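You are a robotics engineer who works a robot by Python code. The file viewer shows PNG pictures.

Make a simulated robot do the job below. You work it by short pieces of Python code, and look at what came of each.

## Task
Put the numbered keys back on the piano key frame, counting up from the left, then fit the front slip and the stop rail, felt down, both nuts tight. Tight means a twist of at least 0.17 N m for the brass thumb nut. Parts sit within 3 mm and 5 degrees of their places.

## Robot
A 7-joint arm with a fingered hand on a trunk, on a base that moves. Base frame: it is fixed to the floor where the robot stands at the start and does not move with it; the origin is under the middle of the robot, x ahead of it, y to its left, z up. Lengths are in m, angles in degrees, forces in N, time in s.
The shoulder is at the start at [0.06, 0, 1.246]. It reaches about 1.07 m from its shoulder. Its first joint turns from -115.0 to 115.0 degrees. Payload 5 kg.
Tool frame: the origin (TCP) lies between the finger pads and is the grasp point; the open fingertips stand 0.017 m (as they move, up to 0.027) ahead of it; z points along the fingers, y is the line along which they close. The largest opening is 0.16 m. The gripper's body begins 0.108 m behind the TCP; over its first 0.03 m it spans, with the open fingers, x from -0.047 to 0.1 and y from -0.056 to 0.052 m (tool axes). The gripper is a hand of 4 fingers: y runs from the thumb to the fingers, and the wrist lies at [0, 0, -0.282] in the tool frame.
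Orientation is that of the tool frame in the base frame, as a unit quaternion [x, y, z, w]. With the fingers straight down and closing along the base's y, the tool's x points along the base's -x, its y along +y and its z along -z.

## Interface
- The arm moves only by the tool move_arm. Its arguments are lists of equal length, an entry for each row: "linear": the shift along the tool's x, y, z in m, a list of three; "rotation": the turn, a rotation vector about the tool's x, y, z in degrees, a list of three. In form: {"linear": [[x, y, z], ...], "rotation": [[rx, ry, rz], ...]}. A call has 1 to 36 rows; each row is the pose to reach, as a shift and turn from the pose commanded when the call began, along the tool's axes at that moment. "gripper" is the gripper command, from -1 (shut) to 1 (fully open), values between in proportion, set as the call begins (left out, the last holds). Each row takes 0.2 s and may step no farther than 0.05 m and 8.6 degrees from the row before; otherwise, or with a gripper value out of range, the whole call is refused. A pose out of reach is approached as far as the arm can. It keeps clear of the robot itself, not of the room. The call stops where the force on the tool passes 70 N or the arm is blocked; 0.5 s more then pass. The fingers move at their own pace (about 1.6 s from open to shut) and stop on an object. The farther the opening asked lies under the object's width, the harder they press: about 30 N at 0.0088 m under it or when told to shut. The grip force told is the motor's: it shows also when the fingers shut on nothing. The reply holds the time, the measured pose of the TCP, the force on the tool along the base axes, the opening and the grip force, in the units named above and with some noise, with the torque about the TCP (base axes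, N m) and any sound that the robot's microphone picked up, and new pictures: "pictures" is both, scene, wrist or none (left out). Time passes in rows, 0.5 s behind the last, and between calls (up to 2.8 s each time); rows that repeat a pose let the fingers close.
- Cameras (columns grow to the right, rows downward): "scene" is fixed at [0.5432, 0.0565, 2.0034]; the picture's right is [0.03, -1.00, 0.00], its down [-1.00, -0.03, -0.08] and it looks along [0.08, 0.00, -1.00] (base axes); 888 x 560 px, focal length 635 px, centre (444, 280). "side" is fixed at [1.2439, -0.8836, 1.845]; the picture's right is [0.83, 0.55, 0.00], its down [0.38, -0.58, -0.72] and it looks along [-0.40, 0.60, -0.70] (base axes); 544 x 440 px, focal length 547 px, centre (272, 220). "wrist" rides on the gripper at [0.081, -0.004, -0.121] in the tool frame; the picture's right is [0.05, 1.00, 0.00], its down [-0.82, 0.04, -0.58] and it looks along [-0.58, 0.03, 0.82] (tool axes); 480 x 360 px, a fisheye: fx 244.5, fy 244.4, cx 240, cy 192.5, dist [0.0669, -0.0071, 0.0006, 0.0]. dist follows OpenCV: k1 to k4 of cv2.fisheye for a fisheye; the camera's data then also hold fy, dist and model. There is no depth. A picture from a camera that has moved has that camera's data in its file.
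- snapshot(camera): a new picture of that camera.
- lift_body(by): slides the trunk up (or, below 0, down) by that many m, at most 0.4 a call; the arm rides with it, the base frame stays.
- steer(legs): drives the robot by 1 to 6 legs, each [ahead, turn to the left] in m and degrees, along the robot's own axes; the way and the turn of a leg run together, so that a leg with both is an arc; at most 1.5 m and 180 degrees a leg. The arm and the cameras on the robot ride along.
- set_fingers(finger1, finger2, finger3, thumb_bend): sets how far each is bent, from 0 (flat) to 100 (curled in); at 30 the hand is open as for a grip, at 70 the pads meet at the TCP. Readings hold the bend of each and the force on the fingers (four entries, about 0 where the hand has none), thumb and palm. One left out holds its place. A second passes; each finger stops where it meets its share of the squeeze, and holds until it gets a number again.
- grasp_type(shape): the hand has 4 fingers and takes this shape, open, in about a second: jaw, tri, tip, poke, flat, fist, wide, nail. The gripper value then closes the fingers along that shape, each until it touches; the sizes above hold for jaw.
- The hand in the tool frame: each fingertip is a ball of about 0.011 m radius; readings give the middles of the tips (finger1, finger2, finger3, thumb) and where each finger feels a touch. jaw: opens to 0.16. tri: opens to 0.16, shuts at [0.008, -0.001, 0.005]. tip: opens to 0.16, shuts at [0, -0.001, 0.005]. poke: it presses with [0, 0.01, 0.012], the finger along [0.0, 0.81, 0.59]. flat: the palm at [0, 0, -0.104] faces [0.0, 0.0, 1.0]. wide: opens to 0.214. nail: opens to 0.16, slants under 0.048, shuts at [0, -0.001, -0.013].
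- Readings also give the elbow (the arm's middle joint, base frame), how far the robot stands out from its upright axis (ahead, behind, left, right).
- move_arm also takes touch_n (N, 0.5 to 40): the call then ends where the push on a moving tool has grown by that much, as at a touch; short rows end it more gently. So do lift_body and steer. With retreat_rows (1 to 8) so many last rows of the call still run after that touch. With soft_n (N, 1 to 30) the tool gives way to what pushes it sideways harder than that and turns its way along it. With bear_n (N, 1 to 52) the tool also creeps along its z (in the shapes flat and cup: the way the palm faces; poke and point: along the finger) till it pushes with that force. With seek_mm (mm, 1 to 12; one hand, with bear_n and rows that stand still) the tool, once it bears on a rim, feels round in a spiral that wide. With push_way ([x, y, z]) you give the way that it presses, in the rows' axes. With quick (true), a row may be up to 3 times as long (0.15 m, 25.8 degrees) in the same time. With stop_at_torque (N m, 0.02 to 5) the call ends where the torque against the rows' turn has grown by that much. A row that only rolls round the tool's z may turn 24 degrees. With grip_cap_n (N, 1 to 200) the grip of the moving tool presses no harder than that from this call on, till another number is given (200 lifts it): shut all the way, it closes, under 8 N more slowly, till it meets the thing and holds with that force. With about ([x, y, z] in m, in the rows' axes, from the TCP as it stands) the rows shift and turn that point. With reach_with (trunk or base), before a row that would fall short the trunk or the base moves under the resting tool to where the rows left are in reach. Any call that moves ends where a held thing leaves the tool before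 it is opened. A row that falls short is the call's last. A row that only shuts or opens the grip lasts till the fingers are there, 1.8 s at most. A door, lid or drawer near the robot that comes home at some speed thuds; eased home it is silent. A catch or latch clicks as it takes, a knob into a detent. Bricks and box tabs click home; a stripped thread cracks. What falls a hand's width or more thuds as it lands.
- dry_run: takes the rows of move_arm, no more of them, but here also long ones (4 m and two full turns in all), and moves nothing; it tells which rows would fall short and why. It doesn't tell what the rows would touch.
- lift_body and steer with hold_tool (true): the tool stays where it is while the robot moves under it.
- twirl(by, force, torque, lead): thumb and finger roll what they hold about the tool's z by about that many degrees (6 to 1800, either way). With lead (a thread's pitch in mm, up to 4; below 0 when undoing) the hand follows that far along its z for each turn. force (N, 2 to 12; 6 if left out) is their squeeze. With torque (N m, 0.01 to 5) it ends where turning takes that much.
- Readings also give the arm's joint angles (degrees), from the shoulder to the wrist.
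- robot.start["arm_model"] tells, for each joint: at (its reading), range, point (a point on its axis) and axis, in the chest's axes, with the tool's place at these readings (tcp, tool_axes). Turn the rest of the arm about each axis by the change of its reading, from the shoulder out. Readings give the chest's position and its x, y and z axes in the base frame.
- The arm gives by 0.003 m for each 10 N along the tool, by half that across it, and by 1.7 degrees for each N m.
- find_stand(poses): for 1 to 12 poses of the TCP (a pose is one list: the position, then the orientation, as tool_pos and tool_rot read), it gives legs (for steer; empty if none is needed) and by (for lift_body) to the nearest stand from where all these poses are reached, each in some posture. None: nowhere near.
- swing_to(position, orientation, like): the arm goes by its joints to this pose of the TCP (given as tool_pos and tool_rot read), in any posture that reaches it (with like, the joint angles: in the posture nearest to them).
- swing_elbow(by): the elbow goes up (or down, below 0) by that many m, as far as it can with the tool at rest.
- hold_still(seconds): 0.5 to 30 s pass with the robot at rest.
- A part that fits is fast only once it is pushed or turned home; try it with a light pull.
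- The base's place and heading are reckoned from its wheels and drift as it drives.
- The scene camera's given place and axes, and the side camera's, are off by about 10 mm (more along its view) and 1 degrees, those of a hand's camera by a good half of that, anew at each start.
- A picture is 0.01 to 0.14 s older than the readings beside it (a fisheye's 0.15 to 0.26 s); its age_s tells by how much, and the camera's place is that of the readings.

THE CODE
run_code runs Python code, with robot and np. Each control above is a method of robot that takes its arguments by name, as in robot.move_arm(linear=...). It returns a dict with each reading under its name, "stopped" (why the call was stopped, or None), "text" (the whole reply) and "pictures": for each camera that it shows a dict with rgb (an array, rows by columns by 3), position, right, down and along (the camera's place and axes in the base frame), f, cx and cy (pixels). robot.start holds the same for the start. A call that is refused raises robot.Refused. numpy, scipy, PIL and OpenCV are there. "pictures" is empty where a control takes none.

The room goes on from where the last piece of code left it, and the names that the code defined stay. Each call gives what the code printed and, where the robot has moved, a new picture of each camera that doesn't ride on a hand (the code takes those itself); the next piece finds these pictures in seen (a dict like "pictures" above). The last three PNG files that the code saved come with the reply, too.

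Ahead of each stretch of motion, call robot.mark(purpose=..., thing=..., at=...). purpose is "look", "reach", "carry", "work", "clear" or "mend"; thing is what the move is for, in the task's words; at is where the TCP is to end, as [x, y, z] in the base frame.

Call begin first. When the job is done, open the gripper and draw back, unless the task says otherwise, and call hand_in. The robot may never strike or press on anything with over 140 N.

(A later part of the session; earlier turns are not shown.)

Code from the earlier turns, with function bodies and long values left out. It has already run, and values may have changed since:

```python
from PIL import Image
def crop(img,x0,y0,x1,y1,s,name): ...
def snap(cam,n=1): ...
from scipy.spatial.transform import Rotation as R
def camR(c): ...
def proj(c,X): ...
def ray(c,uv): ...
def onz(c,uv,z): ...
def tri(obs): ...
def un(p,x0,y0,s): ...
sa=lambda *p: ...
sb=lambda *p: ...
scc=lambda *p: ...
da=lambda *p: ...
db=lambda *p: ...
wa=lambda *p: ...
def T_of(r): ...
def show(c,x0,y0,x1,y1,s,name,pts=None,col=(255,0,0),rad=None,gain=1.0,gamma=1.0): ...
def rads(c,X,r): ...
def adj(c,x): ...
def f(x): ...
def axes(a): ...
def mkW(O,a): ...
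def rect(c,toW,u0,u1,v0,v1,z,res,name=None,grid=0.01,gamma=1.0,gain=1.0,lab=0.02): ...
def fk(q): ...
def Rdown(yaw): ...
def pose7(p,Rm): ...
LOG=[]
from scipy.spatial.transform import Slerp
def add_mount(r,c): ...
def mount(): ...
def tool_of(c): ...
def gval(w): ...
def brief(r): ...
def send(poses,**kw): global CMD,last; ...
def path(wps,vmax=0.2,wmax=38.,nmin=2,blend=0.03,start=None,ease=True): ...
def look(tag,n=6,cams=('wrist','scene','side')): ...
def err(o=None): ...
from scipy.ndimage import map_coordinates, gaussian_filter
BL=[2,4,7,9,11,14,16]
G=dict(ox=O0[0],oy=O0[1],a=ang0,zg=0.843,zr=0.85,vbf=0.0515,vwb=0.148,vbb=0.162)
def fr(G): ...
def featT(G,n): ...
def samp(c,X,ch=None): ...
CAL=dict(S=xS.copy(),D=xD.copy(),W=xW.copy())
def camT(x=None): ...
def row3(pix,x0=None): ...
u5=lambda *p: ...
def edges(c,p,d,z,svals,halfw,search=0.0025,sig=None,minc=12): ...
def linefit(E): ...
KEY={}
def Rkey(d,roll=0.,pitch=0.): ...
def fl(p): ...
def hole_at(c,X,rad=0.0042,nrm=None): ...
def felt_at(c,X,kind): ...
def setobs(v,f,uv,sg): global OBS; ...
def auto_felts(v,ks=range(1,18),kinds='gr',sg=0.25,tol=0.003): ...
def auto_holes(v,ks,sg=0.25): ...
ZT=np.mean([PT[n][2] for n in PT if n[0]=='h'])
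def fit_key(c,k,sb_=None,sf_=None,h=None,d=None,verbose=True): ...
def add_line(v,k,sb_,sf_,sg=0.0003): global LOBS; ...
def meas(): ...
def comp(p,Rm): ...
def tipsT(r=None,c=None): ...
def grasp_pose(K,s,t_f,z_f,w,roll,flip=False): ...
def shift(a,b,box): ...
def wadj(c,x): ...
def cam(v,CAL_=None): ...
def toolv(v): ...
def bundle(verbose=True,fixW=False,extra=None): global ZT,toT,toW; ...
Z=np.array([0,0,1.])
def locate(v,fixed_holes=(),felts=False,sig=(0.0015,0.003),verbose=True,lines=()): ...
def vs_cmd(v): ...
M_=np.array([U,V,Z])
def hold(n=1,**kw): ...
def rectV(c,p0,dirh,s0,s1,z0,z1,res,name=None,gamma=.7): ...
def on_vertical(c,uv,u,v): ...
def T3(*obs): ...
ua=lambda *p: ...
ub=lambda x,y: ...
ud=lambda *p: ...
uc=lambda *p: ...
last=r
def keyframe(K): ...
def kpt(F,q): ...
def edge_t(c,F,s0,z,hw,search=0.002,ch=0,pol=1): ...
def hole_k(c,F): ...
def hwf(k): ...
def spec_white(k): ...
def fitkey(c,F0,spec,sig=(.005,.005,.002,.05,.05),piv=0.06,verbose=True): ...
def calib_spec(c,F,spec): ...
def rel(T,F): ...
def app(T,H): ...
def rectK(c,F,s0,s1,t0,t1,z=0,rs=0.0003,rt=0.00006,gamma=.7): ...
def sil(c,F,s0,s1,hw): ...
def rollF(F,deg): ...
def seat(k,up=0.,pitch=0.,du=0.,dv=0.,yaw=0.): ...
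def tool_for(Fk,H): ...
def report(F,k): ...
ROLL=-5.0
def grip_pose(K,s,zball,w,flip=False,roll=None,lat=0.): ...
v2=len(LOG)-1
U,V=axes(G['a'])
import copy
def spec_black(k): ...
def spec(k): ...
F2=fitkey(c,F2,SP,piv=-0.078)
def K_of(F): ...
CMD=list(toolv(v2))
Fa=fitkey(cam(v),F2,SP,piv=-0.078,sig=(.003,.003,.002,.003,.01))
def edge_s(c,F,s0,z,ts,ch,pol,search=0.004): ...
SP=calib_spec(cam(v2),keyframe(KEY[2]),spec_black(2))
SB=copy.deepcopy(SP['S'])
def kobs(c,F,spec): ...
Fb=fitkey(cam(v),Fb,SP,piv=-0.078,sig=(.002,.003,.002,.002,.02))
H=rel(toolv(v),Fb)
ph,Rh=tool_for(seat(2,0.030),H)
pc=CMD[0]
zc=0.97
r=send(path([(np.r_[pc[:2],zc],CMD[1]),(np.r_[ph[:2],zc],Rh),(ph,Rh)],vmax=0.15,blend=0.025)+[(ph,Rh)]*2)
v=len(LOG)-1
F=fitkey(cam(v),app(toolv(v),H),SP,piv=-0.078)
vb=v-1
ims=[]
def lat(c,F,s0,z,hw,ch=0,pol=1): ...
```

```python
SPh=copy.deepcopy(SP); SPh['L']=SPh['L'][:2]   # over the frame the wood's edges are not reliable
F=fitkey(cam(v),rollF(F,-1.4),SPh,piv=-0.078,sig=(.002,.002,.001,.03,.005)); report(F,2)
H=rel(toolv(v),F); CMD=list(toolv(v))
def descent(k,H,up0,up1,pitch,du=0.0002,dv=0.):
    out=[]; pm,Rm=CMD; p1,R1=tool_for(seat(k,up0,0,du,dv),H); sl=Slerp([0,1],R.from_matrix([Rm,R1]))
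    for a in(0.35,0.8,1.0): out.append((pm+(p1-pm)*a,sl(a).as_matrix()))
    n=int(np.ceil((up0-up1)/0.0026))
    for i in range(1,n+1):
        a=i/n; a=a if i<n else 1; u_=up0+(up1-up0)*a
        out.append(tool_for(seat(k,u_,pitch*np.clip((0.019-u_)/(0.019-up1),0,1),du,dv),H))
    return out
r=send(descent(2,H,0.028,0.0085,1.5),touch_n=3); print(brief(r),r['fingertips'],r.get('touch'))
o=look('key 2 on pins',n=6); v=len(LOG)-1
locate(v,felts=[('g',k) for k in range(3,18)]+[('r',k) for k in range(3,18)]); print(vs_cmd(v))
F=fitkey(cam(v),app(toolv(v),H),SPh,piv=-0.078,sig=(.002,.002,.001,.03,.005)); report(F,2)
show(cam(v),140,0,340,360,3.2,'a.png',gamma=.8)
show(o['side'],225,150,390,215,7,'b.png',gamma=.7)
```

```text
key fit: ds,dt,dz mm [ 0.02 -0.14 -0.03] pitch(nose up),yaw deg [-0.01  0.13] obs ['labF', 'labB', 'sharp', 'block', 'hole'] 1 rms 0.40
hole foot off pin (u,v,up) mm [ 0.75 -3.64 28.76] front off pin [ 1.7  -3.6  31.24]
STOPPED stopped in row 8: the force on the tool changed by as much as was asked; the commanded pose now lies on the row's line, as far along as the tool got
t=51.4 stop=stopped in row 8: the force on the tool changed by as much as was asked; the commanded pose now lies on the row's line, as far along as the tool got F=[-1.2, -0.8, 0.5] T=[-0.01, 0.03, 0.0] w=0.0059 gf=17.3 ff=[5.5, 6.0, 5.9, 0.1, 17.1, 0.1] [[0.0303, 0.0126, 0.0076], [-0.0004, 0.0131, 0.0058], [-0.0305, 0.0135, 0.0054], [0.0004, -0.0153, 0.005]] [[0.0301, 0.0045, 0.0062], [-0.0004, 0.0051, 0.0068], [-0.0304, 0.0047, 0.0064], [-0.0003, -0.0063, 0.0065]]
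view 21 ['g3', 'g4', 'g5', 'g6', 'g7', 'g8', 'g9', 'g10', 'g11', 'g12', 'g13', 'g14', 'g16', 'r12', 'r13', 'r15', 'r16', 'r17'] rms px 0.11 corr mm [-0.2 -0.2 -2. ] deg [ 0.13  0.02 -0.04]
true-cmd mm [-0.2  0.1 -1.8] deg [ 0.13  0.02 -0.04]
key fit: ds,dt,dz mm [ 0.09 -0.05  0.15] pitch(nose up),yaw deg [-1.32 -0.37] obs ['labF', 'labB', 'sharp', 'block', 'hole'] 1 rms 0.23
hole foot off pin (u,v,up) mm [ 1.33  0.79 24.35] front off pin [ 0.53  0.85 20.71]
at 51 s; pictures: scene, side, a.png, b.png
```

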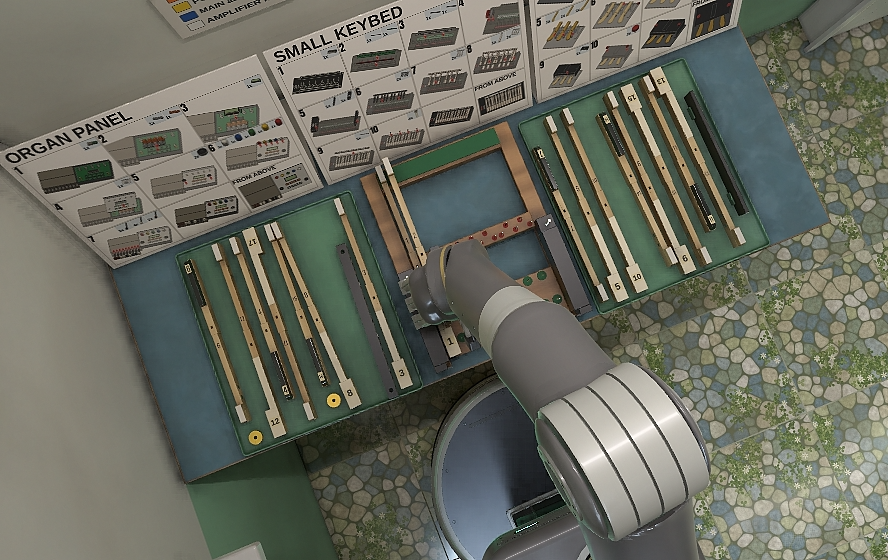

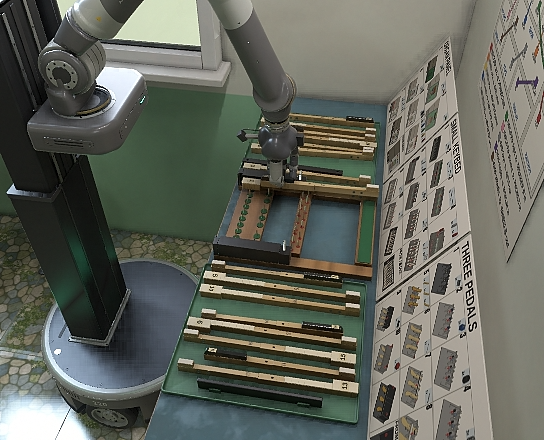

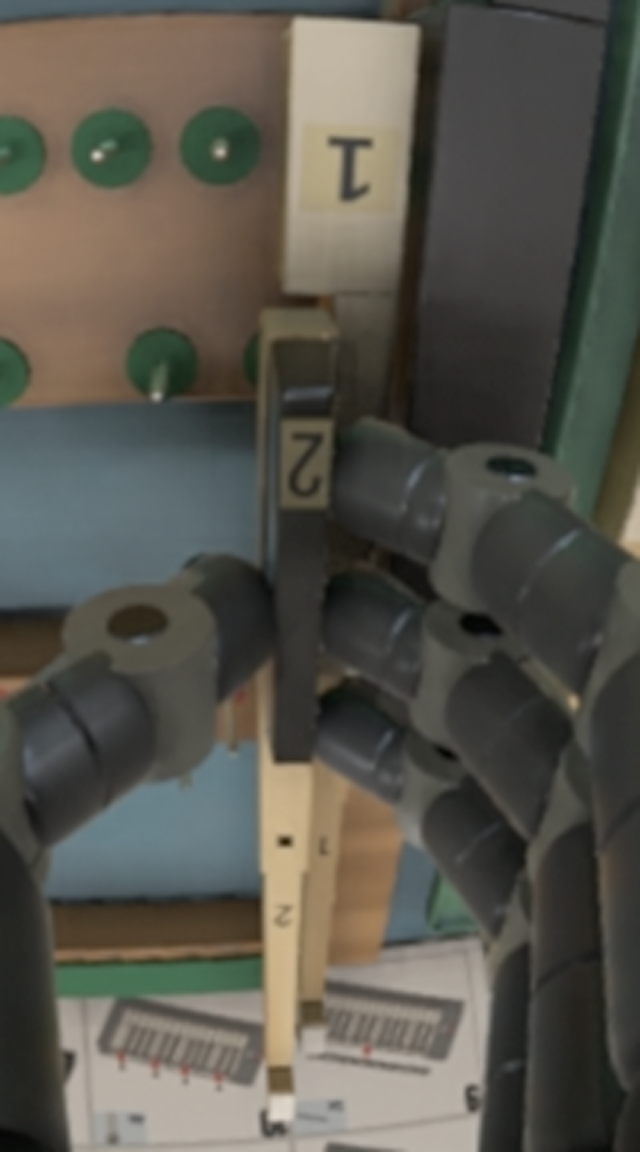

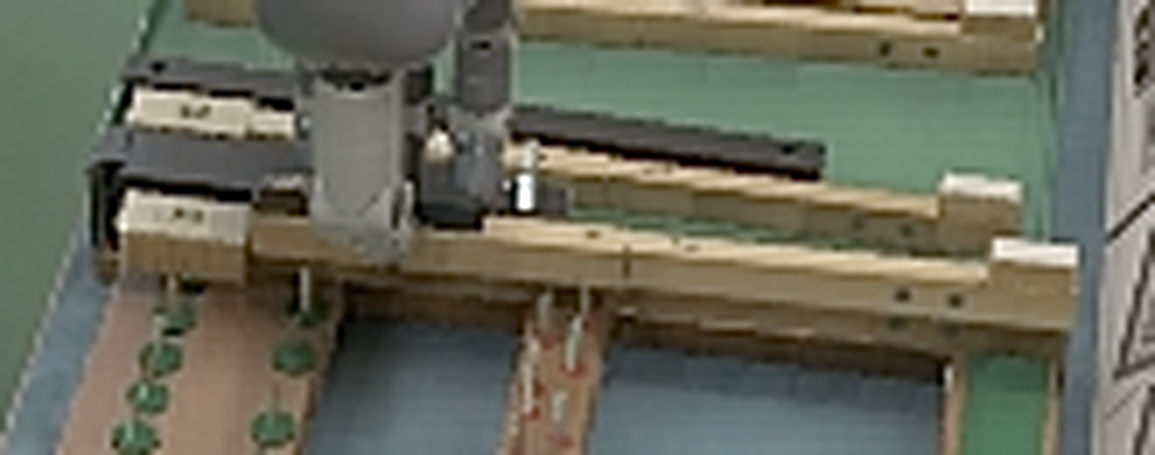

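```python
ims=[]
for v_ in (19,20,21):
    ims.append(np.vstack([show(cam(v_),208,85,258,175,8,None,gamma=.7),show(cam(v_),208,230,258,275,8,None,gamma=.7),show(cam(v_),208,315,258,355,8,None,gamma=.7)]))
Image.fromarray(np.hstack(ims)).save('a.png')
c=cam(v)
print('label',lat(c,F,-0.118,0.0127,0.0045),lat(c,F,-0.109,0.0127,0.0045),'hole',np.round(hole_k(c,F)*1000,2),'wood',lat(c,F,-0.014,0,0.0065),lat(c,F,0.1,0,0.0052),lat(c,F,0.14,0,0.0052),'blocktop',lat(c,F,0.167,0.014,0.0052,2))
print('back end',np.round(toT(kpt(F,[0.167,0,0.014]))*1000,1))
o=LOG[-1]; cs=adj(o['scene'],CAL['S'])
rect(cs,toW,-0.14,-0.06,0.16,0.37,0.905,0.0002,'b.png',gamma=.8)
```

```text
label (np.float64(-4.17), np.float64(4.22)) (np.float64(-4.07), np.float64(4.09)) hole [-0.11 -0.05  0.  ] wood (np.float64(-6.68), np.float64(6.2)) (np.float64(-4.6), np.float64(5.45)) (np.float64(-5.79), np.float64(5.55)) blocktop (np.float64(-5.75), np.float64(4.63))
back end [-93.9 327.  919.9]
at 51 s; pictures: a.png, b.png
```

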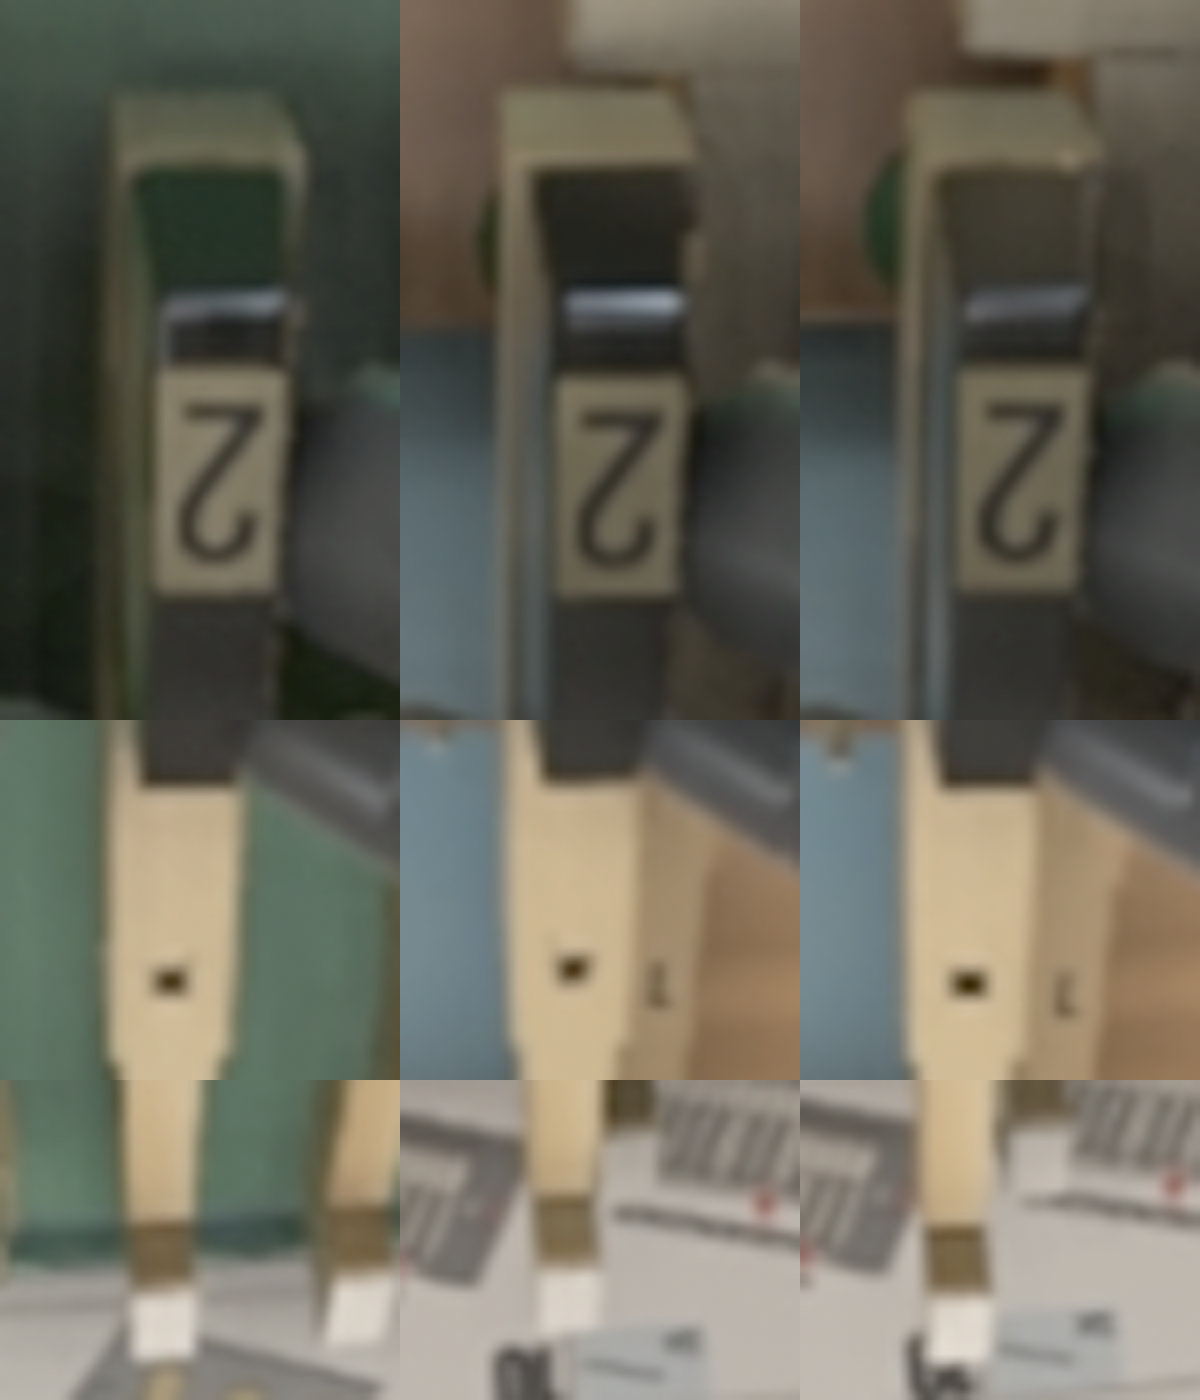

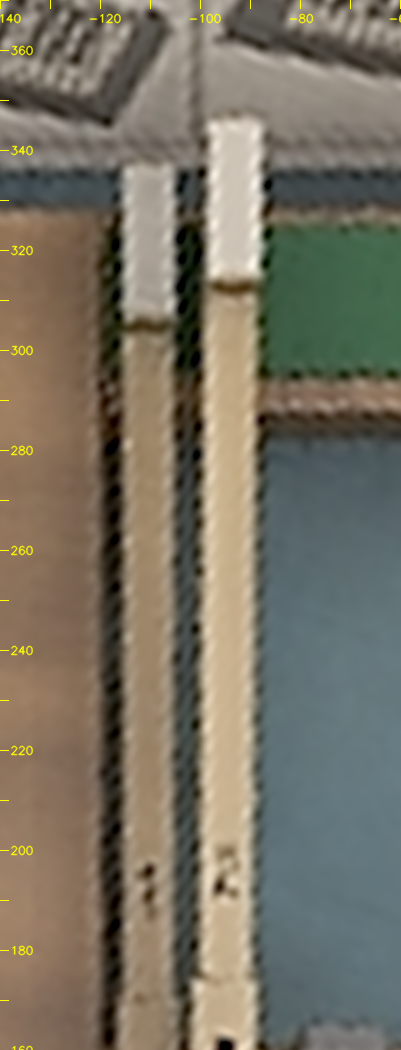

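```python
CMD=list(toolv(v)); pc,Rc=CMD[0].copy(),CMD[1].copy(); dl=-U*0.0011-V*0.0005
rows=[(pc+dl*a+Z*0.0003,Rc) for a in(.3,.65,1,1)]+[(pc+dl-Z*z,Rc) for z in(0.001,0.0027,0.0045,0.006,0.0068)]
r=send(rows,touch_n=3); print(brief(r),r['fingertips'],r.get('touch'))
def frame_view(tag,k,H,SPh,n=5,felts=None,pic=True):
    global v,o
    o=look(tag,n=n); v=len(LOG)-1
    locate(v,felts=felts or [(t_,j) for t_ in('gr' if k in BL else 'r') for j in range(k+1,18)]); print(vs_cmd(v))
    F=fitkey(cam(v),app(toolv(v),H),SPh,piv=-0.078 if k in BL else 0.064,sig=(.002,.002,.001,.03,.01)); report(F,k)
    if pic: show(cam(v),140,0,340,360,3,'a.png',gamma=.8)
    return F
F=frame_view('key 2 on pin',2,H,SPh)
```

```text
STOPPED stopped in row 8: the force on the tool changed by as much as was asked; the commanded pose now lies on the row's line, as far along as the tool got
t=53.5 stop=stopped in row 8: the force on the tool changed by as much as was asked; the commanded pose now lies on the row's line, as far along as the tool got F=[-1.3, -1.2, 1.3] T=[-0.02, 0.03, -0.04] w=0.0059 gf=18.1 ff=[5.7, 6.0, 5.7, 0.0, 17.4, 0.0] [[0.0303, 0.0126, 0.0076], [-0.0004, 0.0131, 0.0058], [-0.0305, 0.0135, 0.0054], [0.0004, -0.0153, 0.005]] [[0.0295, 0.0052, 0.0069], [0.0003, 0.0055, 0.0065], [-0.0306, 0.0048, 0.0053], [-0.0002, -0.0065, 0.0062]]
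view 22 ['g3', 'g4', 'g5', 'g6', 'g7', 'g8', 'g9', 'g10', 'g11', 'g12', 'g13', 'g14', 'g16', 'r12', 'r13', 'r15', 'r16', 'r17'] rms px 0.08 corr mm [ 0.6 -0.   0.6] deg [ 0.19 -0.04  0.1 ]
true-cmd mm [0.5 0.3 0.9] deg [ 0.19 -0.04  0.1 ]
key fit: ds,dt,dz mm [ 0.18 -0.04 -0.11] pitch(nose up),yaw deg [-1.75 -0.88] obs ['labF', 'labB', 'sharp', 'block', 'hole'] 2 rms 0.42
hole foot off pin (u,v,up) mm [ 1.07  0.97 24.04] front off pin [-0.74  1.07 19.58]
at 54 s; pictures: scene, side, a.png
```

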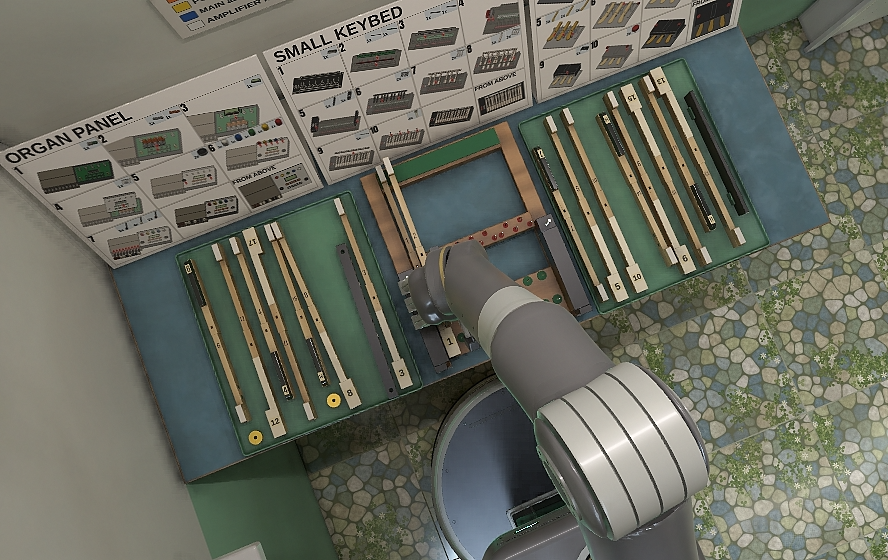

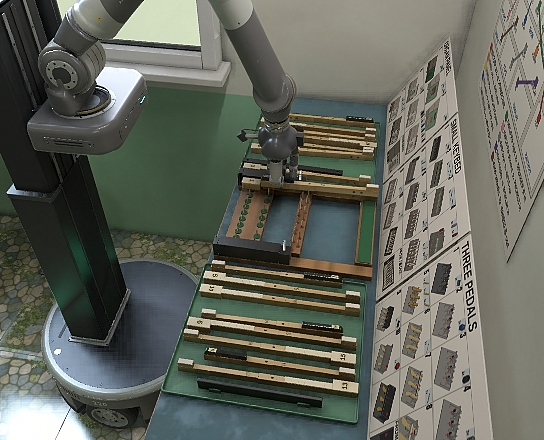

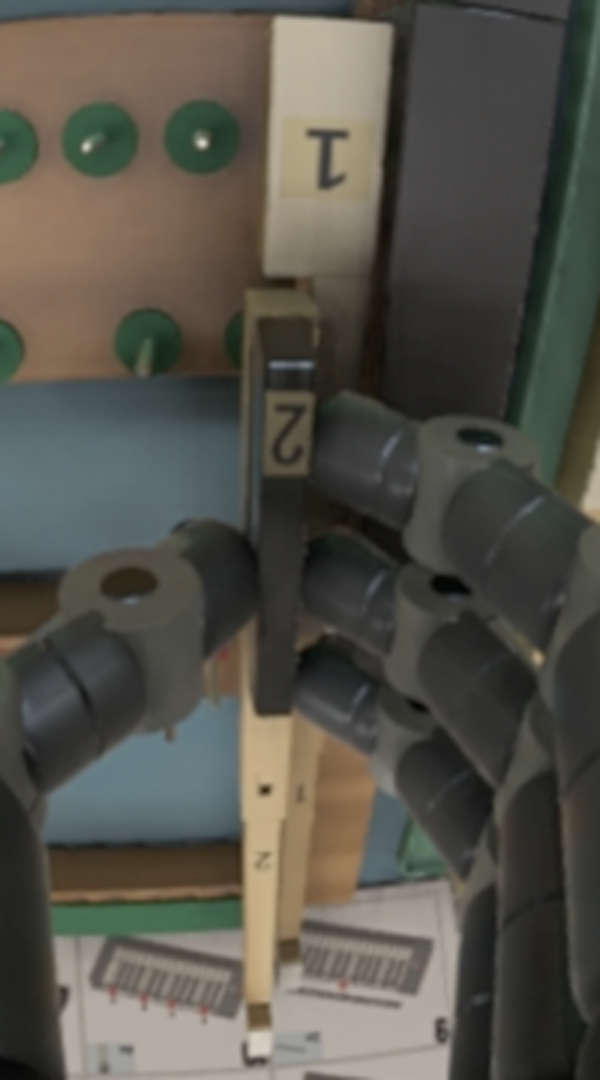

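```python
CMD=list(toolv(v)); pc,Rc=CMD[0].copy(),CMD[1].copy(); p1,R1=tool_for(seat(2,0.0268),H); print(np.round(M_@(p1-pc)*1000,2))
robot.mark(purpose='mend',thing='key 2',at=fl(p1))
rows=[(pc+Z*(p1[2]-pc[2])*a,Rc) for a in(.3,.8)]+[(p1,R1)]*3
r=send(rows); print(brief(r))
F=frame_view('key 2 over pin',2,H,SPh)
```

```text
[0.36 0.04 5.84]
t=54.6 stop=None F=[-0.3, -0.2, -0.8] T=[0.02, 0.05, 0.04] w=0.0059 gf=18.3 ff=[5.7, 5.8, 5.6, 0.0, 16.9, 0.0]
view 23 ['g3', 'g4', 'g5', 'g6', 'g7', 'g8', 'g9', 'g10', 'g11', 'g12', 'g13', 'g14', 'g16', 'r12', 'r13', 'r15', 'r16', 'r17'] rms px 0.13 corr mm [ 0.8  1.  -0.9] deg [0.12 0.05 0.08]
true-cmd mm [-0.4  1.4 -0.8] deg [-0.    0.05 -0.07]
key fit: ds,dt,dz mm [ 0.04  0.   -0.01] pitch(nose up),yaw deg [-1.35 -0.52] obs ['labF', 'labB', 'sharp', 'block', 'hole'] 1 rms 0.26
hole foot off pin (u,v,up) mm [ 0.37  1.93 27.78] front off pin [-0.75  1.96 25.21]
at 55 s; pictures: scene, side, a.png
```

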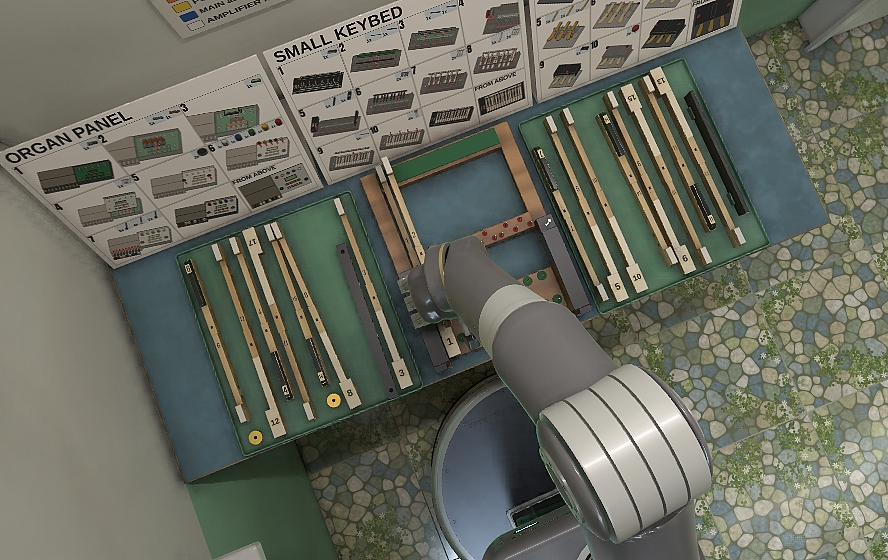

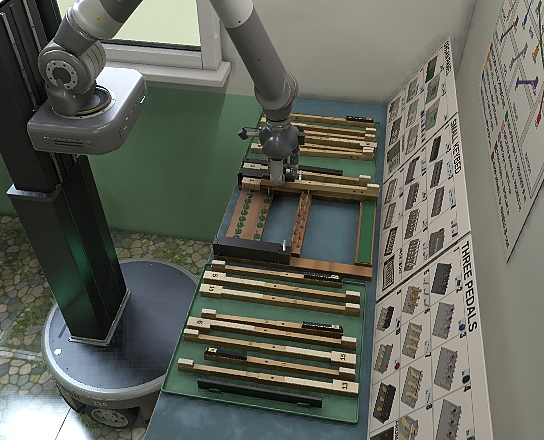

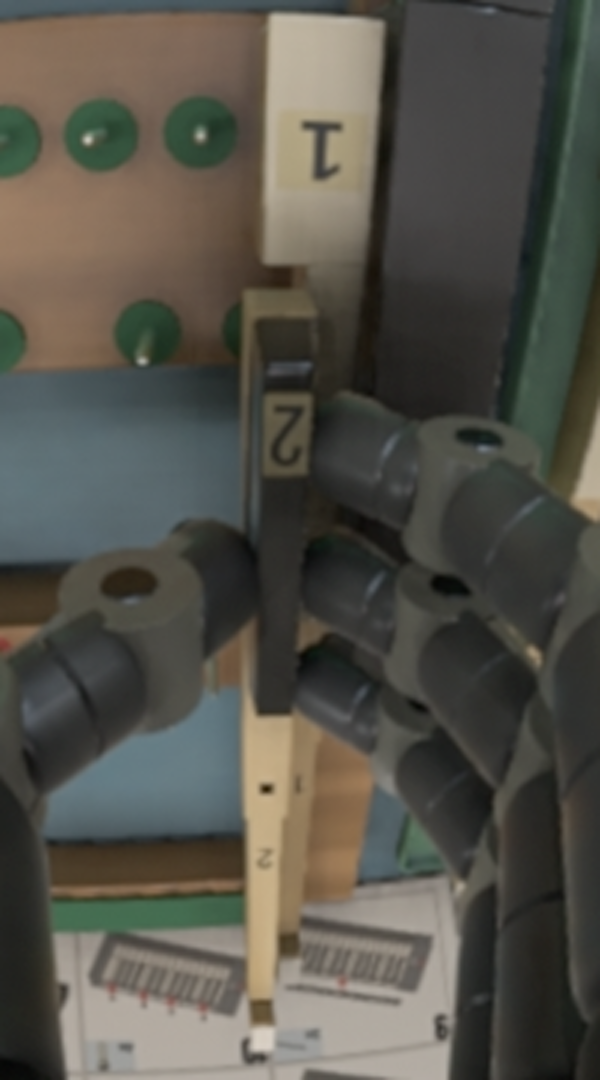

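```python
def rebase(F):
    global H,CMD
    H=rel(toolv(v),F); CMD=list(toolv(v))
def glide(T,n=3,holds=1):
    pm,Rm=CMD; sl=Slerp([0,1],R.from_matrix([Rm,T[1]]))
    return [(pm+(T[0]-pm)*a,sl(a).as_matrix()) for a in (1-np.cos(np.pi*np.arange(1,n+1)/n))/2]+[T]*holds
rebase(F)
r=send(glide(tool_for(seat(2,0.0255,1.0),H))); print(brief(r))
F=frame_view('key 2 over pin',2,H,SPh,pic=False)
```

```text
t=55.5 stop=None F=[0.4, -0.3, -0.6] T=[-0.02, 0.07, 0.01] w=0.0058 gf=17.7 ff=[6.0, 5.5, 5.8, 0.1, 17.1, 0.0]
view 24 ['g3', 'g4', 'g5', 'g6', 'g7', 'g8', 'g9', 'g10', 'g11', 'g12', 'g13', 'g14', 'g16', 'r12', 'r13', 'r15', 'r16', 'r17'] rms px 0.13 corr mm [ 0.2  0.1 -0.2] deg [0.21 0.02 0.04]
true-cmd mm [-0.2  0.1  0.1] deg [ 0.15  0.   -0.05]
key fit: ds,dt,dz mm [ 0.11 -0.   -0.04] pitch(nose up),yaw deg [-0.02 -0.  ] obs ['labF', 'labB', 'sharp', 'block', 'hole'] 1 rms 0.28
hole foot off pin (u,v,up) mm [-0.09  0.25 25.84] front off pin [-0.18  0.27 23.6 ]
at 56 s; pictures: scene, side
```

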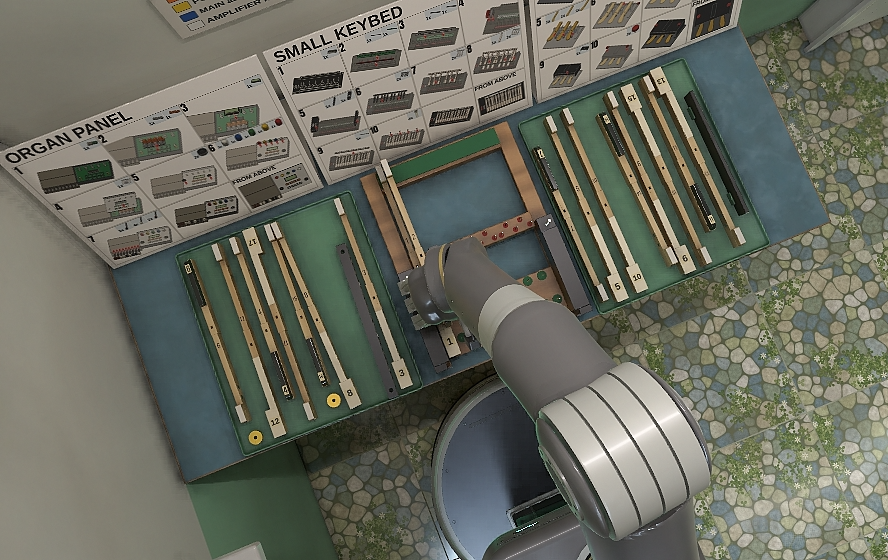

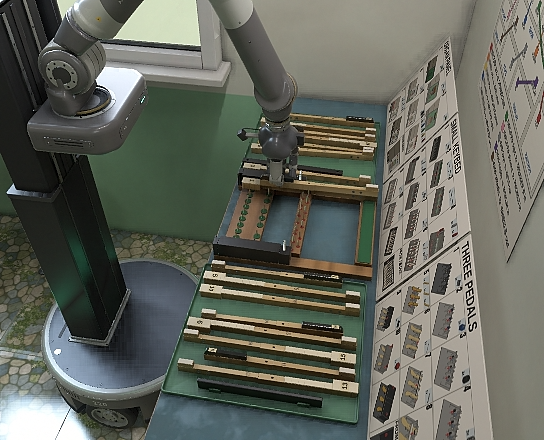

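```python
rebase(F)
robot.mark(purpose='carry',thing='key 2',at=fl(tool_for(seat(2,0.008,1.5),H)[0]))
def down(k,ups,p0,p1,**kw): return [tool_for(seat(k,u_,p0+(p1-p0)*i/max(len(ups)-1,1),**kw),H) for i,u_ in enumerate(ups)]
r=send(down(2,[0.025,0.0238,0.0222,0.020,0.0175,0.015,0.0135],1.0,1.0),touch_n=3); print(brief(r))
F=frame_view('key 2 on pin',2,H,SPh)
```

```text
t=57.3 stop=None F=[0.1, -0.3, -0.2] T=[-0.04, 0.03, 0.0] w=0.0054 gf=17.4 ff=[6.3, 5.6, 5.5, 0.1, 17.3, 0.0]
view 25 ['g3', 'g4', 'g5', 'g6', 'g7', 'g8', 'g9', 'g10', 'g11', 'g12', 'g13', 'g14', 'r12', 'r13', 'r15', 'r16', 'r17'] rms px 0.13 corr mm [ 0.  -0.  -0.3] deg [0.12 0.04 0.02]
true-cmd mm [-0.2 -1.3  0.6] deg [-0.52  0.18 -0.08]
key fit: ds,dt,dz mm [-0.06 -0.07  0.1 ] pitch(nose up),yaw deg [0.11 0.01] obs ['labF', 'labB', 'sharp', 'block', 'hole'] 1 rms 0.27
hole foot off pin (u,v,up) mm [-0.14 -1.62 13.38] front off pin [-0.28 -1.62 12.67]
at 57 s; pictures: scene, side, a.png
```

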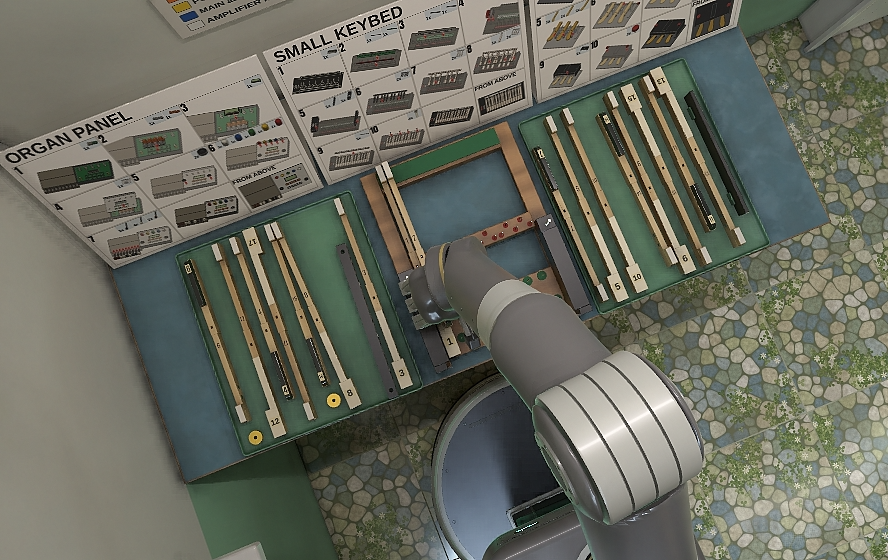

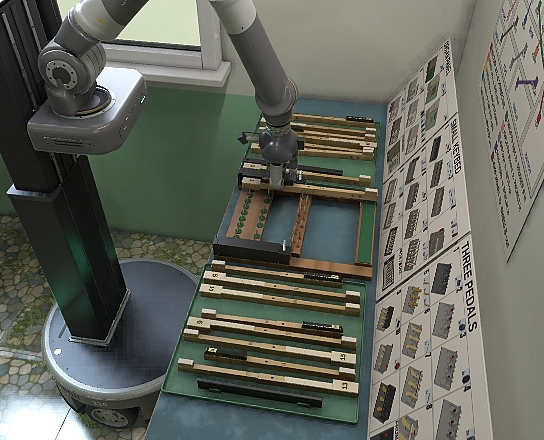

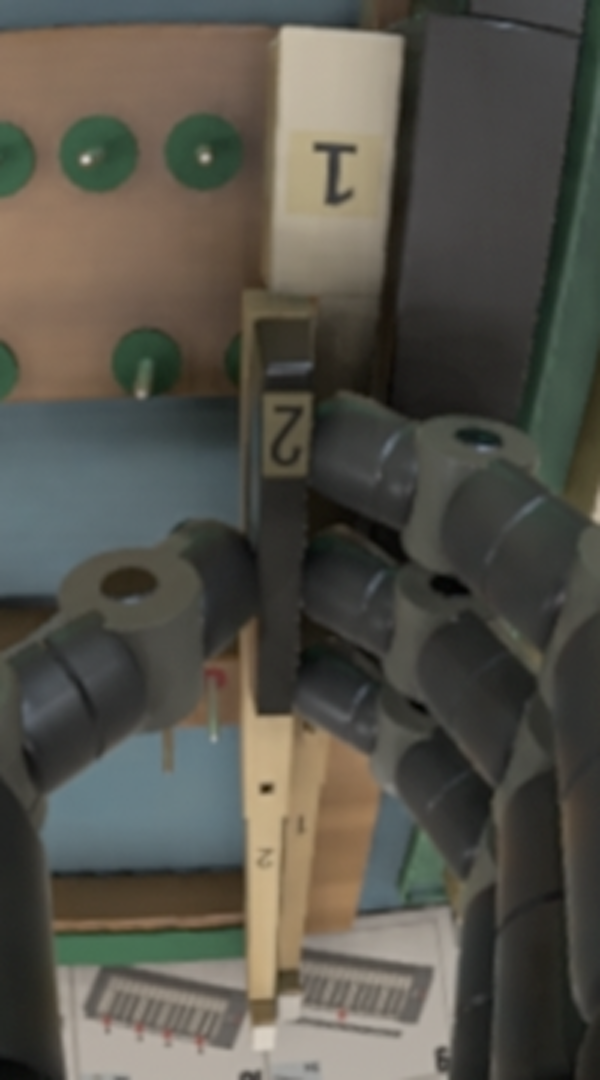

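```python
rebase(F)
r=send(down(2,[0.0125,0.011,0.0095,0.0085],0.6,1.8,dv=-0.001),touch_n=3); print(brief(r),r.get('touch'))
F=frame_view('key 2 down',2,H,SPh)
```

```text
STOPPED stopped in row 4: the force on the tool changed by as much as was asked; the commanded pose now lies on the row's line, as far along as the tool got
t=58.8 stop=stopped in row 4: the force on the tool changed by as much as was asked; the commanded pose now lies on the row's line, as far along as the tool got F=[0.0, -0.7, 0.3] T=[-0.02, 0.09, 0.0] w=0.0060 gf=17.9 ff=[7.6, 6.0, 5.6, 0.0, 18.1, 0.0] [[0.03, 0.0056, 0.007], [-0.0001, 0.0052, 0.0067], [-0.0298, 0.0057, 0.0061], [-0.0001, -0.0061, 0.0063]]
view 26 ['g3', 'g4', 'g5', 'g6', 'g7', 'g8', 'g9', 'g10', 'g11', 'g12', 'g13', 'g14', 'r12', 'r13', 'r15', 'r16', 'r17'] rms px 0.13 corr mm [ 0.1  0.9 -1.4] deg [0.18 0.03 0.02]
true-cmd mm [ 0.   1.2 -1.1] deg [0.18 0.03 0.02]
key fit: ds,dt,dz mm [ 0.13  0.01 -0.22] pitch(nose up),yaw deg [0.24 0.2 ] obs ['labF', 'labB', 'sharp', 'block', 'hole'] 1 rms 0.52
hole foot off pin (u,v,up) mm [-0.19 -1.01  7.31] front off pin [ 0.61 -0.99  5.06]
at 59 s; pictures: scene, side, a.png
```

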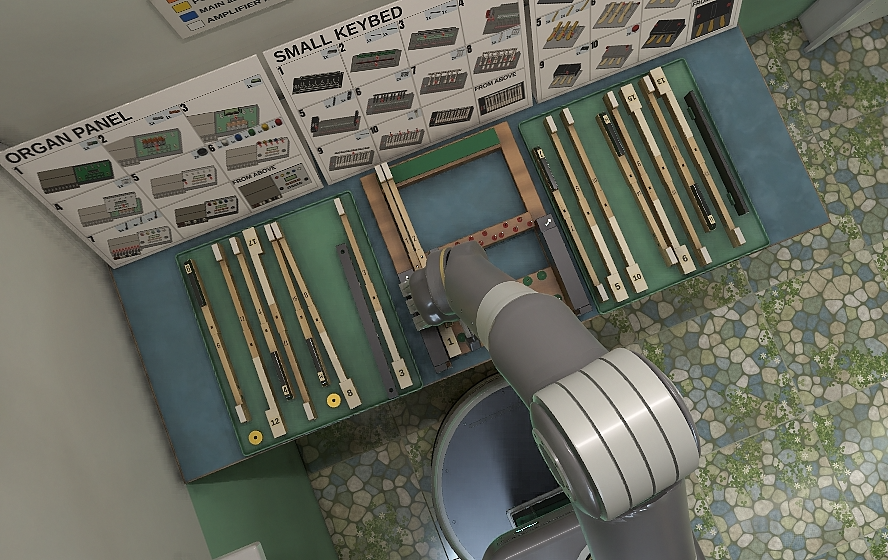

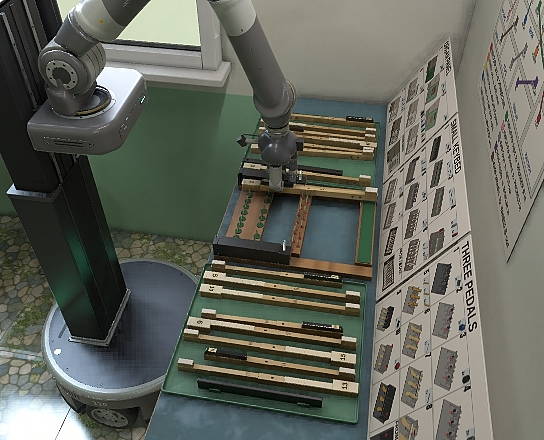

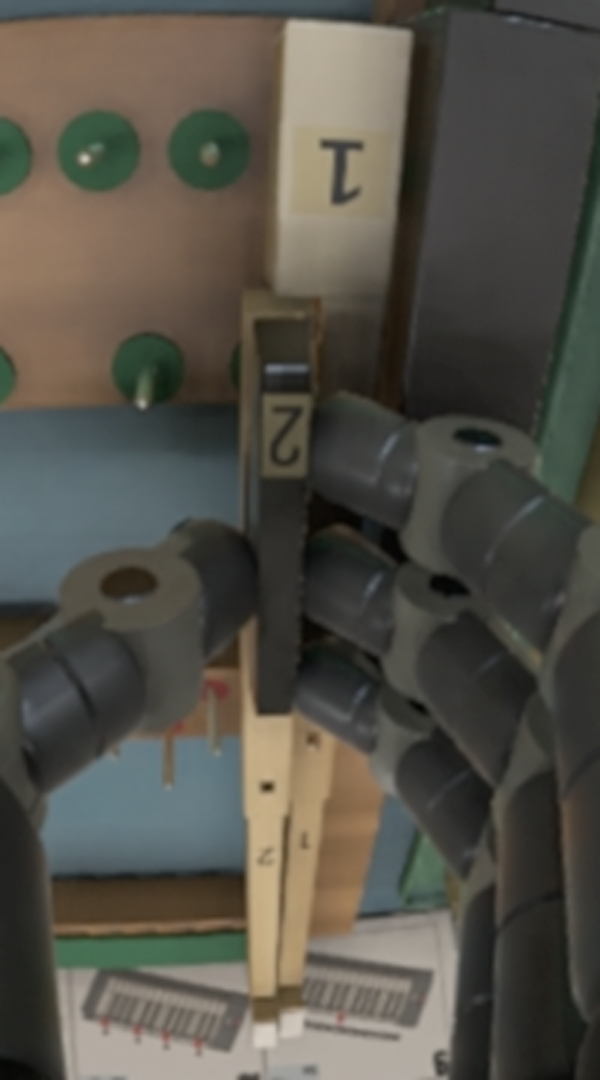

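```python
CMD=list(toolv(v))
def scene_now(): return adj(snap('scene',3),CAL['S'])
def leave_and_go(pg,Rg,w_rel,w_next,zc=0.945,vmax=0.2,holds=2):
    pc,Rc=CMD[0].copy(),CMD[1].copy()
    robot.mark(purpose='clear',thing=THING,at=fl(pc+Z*0.012))
    r=send([(pc,Rc),(pc+Z*0.002,Rc),(pc+Z*0.010,Rc)],gripper=gval(w_rel)); print('released',brief(r))
    robot.mark(purpose='reach',thing=NEXT,at=fl(pg))
    pc=CMD[0]
    rows=path([(np.r_[pc[:2],zc],CMD[1]),(np.r_[pg[:2],zc],Rg),(pg,Rg)],vmax=vmax,blend=0.03)+[(pg,Rg)]*holds
    kw={} if abs(w_next-w_rel)<0.003 else dict(gripper=gval(w_next))
    for i in range(0,len(rows),36): r=send(rows[i:i+36],**(kw if i==0 else {}))
    print('arrived',brief(r)); return r
THING,NEXT='key 2','key 3'
pg,Rg=grasp_pose(KEY[3],0.052,0.0052+0.0085,0.0062+0.012,0.010,ROLL)
r=leave_and_go(pg,Rg,0.010,0.010)
o=look('over key 3',n=5); v=len(LOG)-1; locate(v,[3,16,17,4,12]); print(vs_cmd(v))
SP=spec(3); F3=fitkey(cam(v),keyframe(KEY[3]),SP,sig=(.003,.003,.0005,.002,.01))
rect(cam(v),toW,-0.27,-0.14,0.09,0.33,ZT,0.00025,'a.png',gamma=.7)
rect(scene_now(),toW,-0.16,0.16,-0.06,0.36,0.8775,0.0004,'b.png',gamma=.8)
```

```text
released t=60.3 stop=None F=[-0.2, -0.9, -0.1] T=[0.01, 0.0, -0.02] w=0.0099 gf=0.0 ff=[0.1, 0.0, 0.1, 0.0, 0.0, 0.0]
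arrived t=62.6 stop=None F=[-0.4, -0.6, -0.2] T=[0.02, 0.0, 0.01] w=0.0089 gf=0.0 ff=[0.0, 0.0, 0.0, 0.1, 0.0, 0.0]
view 27 ['h3', 'h16', 'h17', 'h4'] rms px 0.09 corr mm [-0.1 -0.3 -1.8] deg [-0.03 -0.02  0.01]
true-cmd mm [1.4 0.1 1.5] deg [ 0.07 -0.33 -0.1 ]
key fit: ds,dt,dz mm [-0.44 -0.29  0.7 ] pitch(nose up),yaw deg [-0.05 -0.14] obs ['cover', 'step', 'block', 'hole'] 11 rms 0.78
at 63 s; pictures: scene, side, a.png, b.png
```

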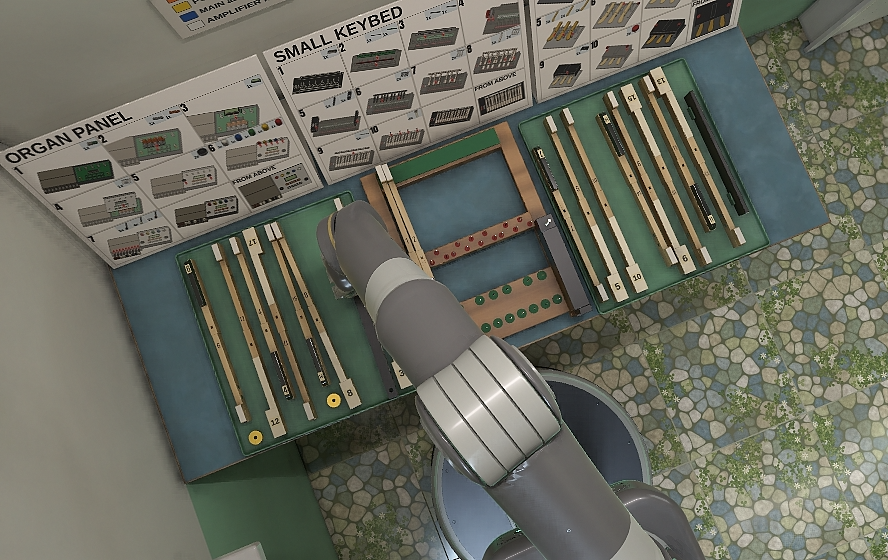

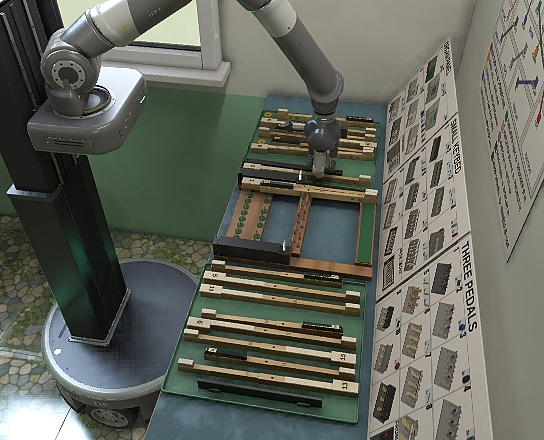

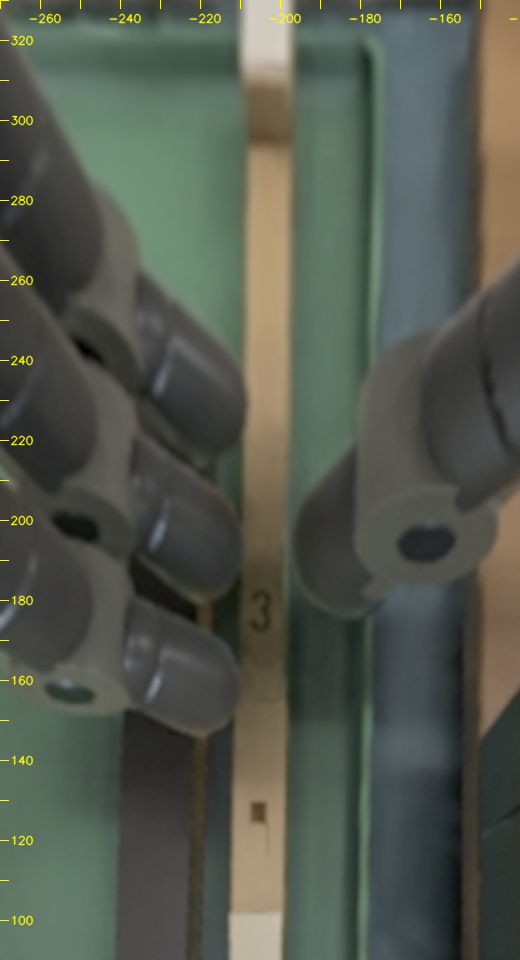

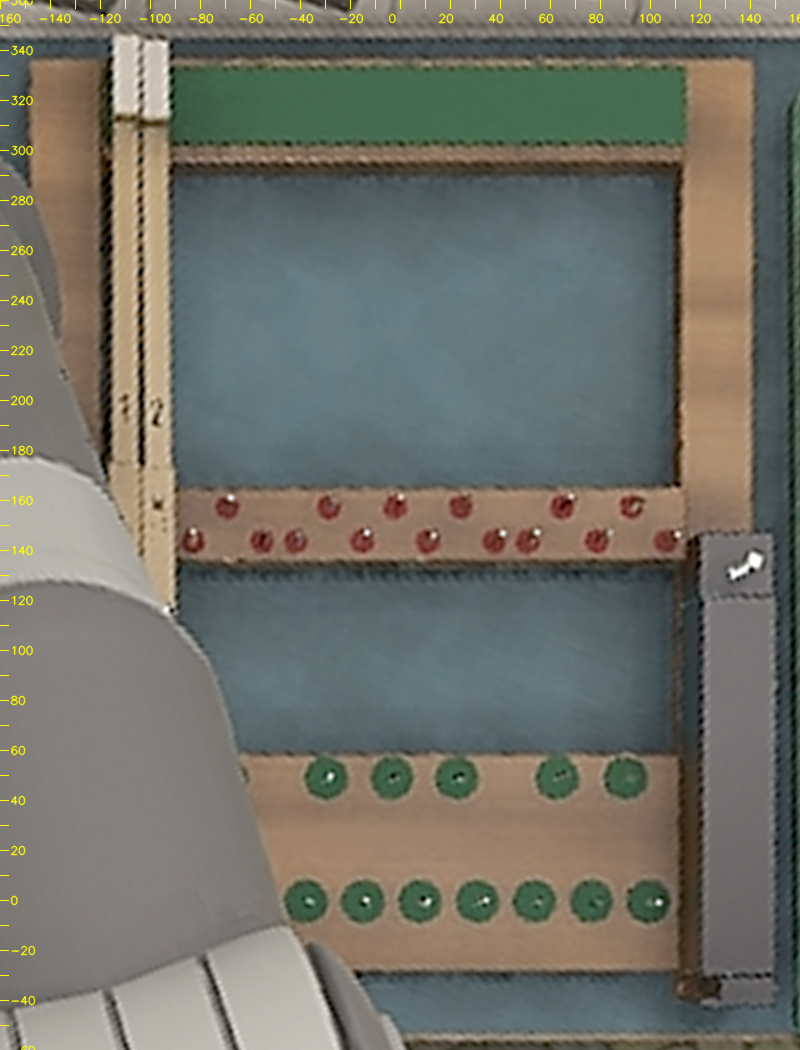

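```python
CMD=list(toolv(v))
pg,Rg=grasp_pose(KEY[3],0.052,0.0142,0.0050,0.009,ROLL)
pe=pg+U*0.0150-Z*0.0007
robot.mark(purpose='work',thing='key 3',at=fl(pe))
rows=path([(pg+Z*0.004,Rg),(pg,Rg)],vmax=0.025,blend=0.002); rows+=path([(pe,Rg)],vmax=0.016,start=(pg,Rg))+[(pe,Rg)]
r=send(rows); print(brief(r),r.get('touch'))
o=look('key 3 slid',n=5); v=len(LOG)-1; locate(v,[16,17,4,12]); print(vs_cmd(v))
p,Rm=toolv(v); print(np.round(toT(np.array(last['fingertips'])@Rm.T+p)*1000,1))
rect(cam(v),toW,-0.27,-0.14,0.07,0.33,ZT,0.00025,'a.png',gamma=.7)
```

```text
t=65.3 stop=None F=[-0.7, 0.7, -0.5] T=[0.01, 0.0, -0.01] w=0.0093 gf=0.1 ff=[0.1, 0.0, 0.0, 0.0, 0.1, 0.0] None
view 28 ['h16', 'h17'] rms px 0.06 corr mm [ 0.6  0.6 -1.6] deg [-0.02 -0.1  -0.04]
true-cmd mm [-0.7  0.8 -0. ] deg [ 0.14  0.17 -0.11]
[[-206.2  150.4  849.7]
 [-204.2  180.   848.8]
 [-204.6  210.1  848.5]
 [-170.9  180.1  848.2]]
at 65 s; pictures: scene, side, a.png
```

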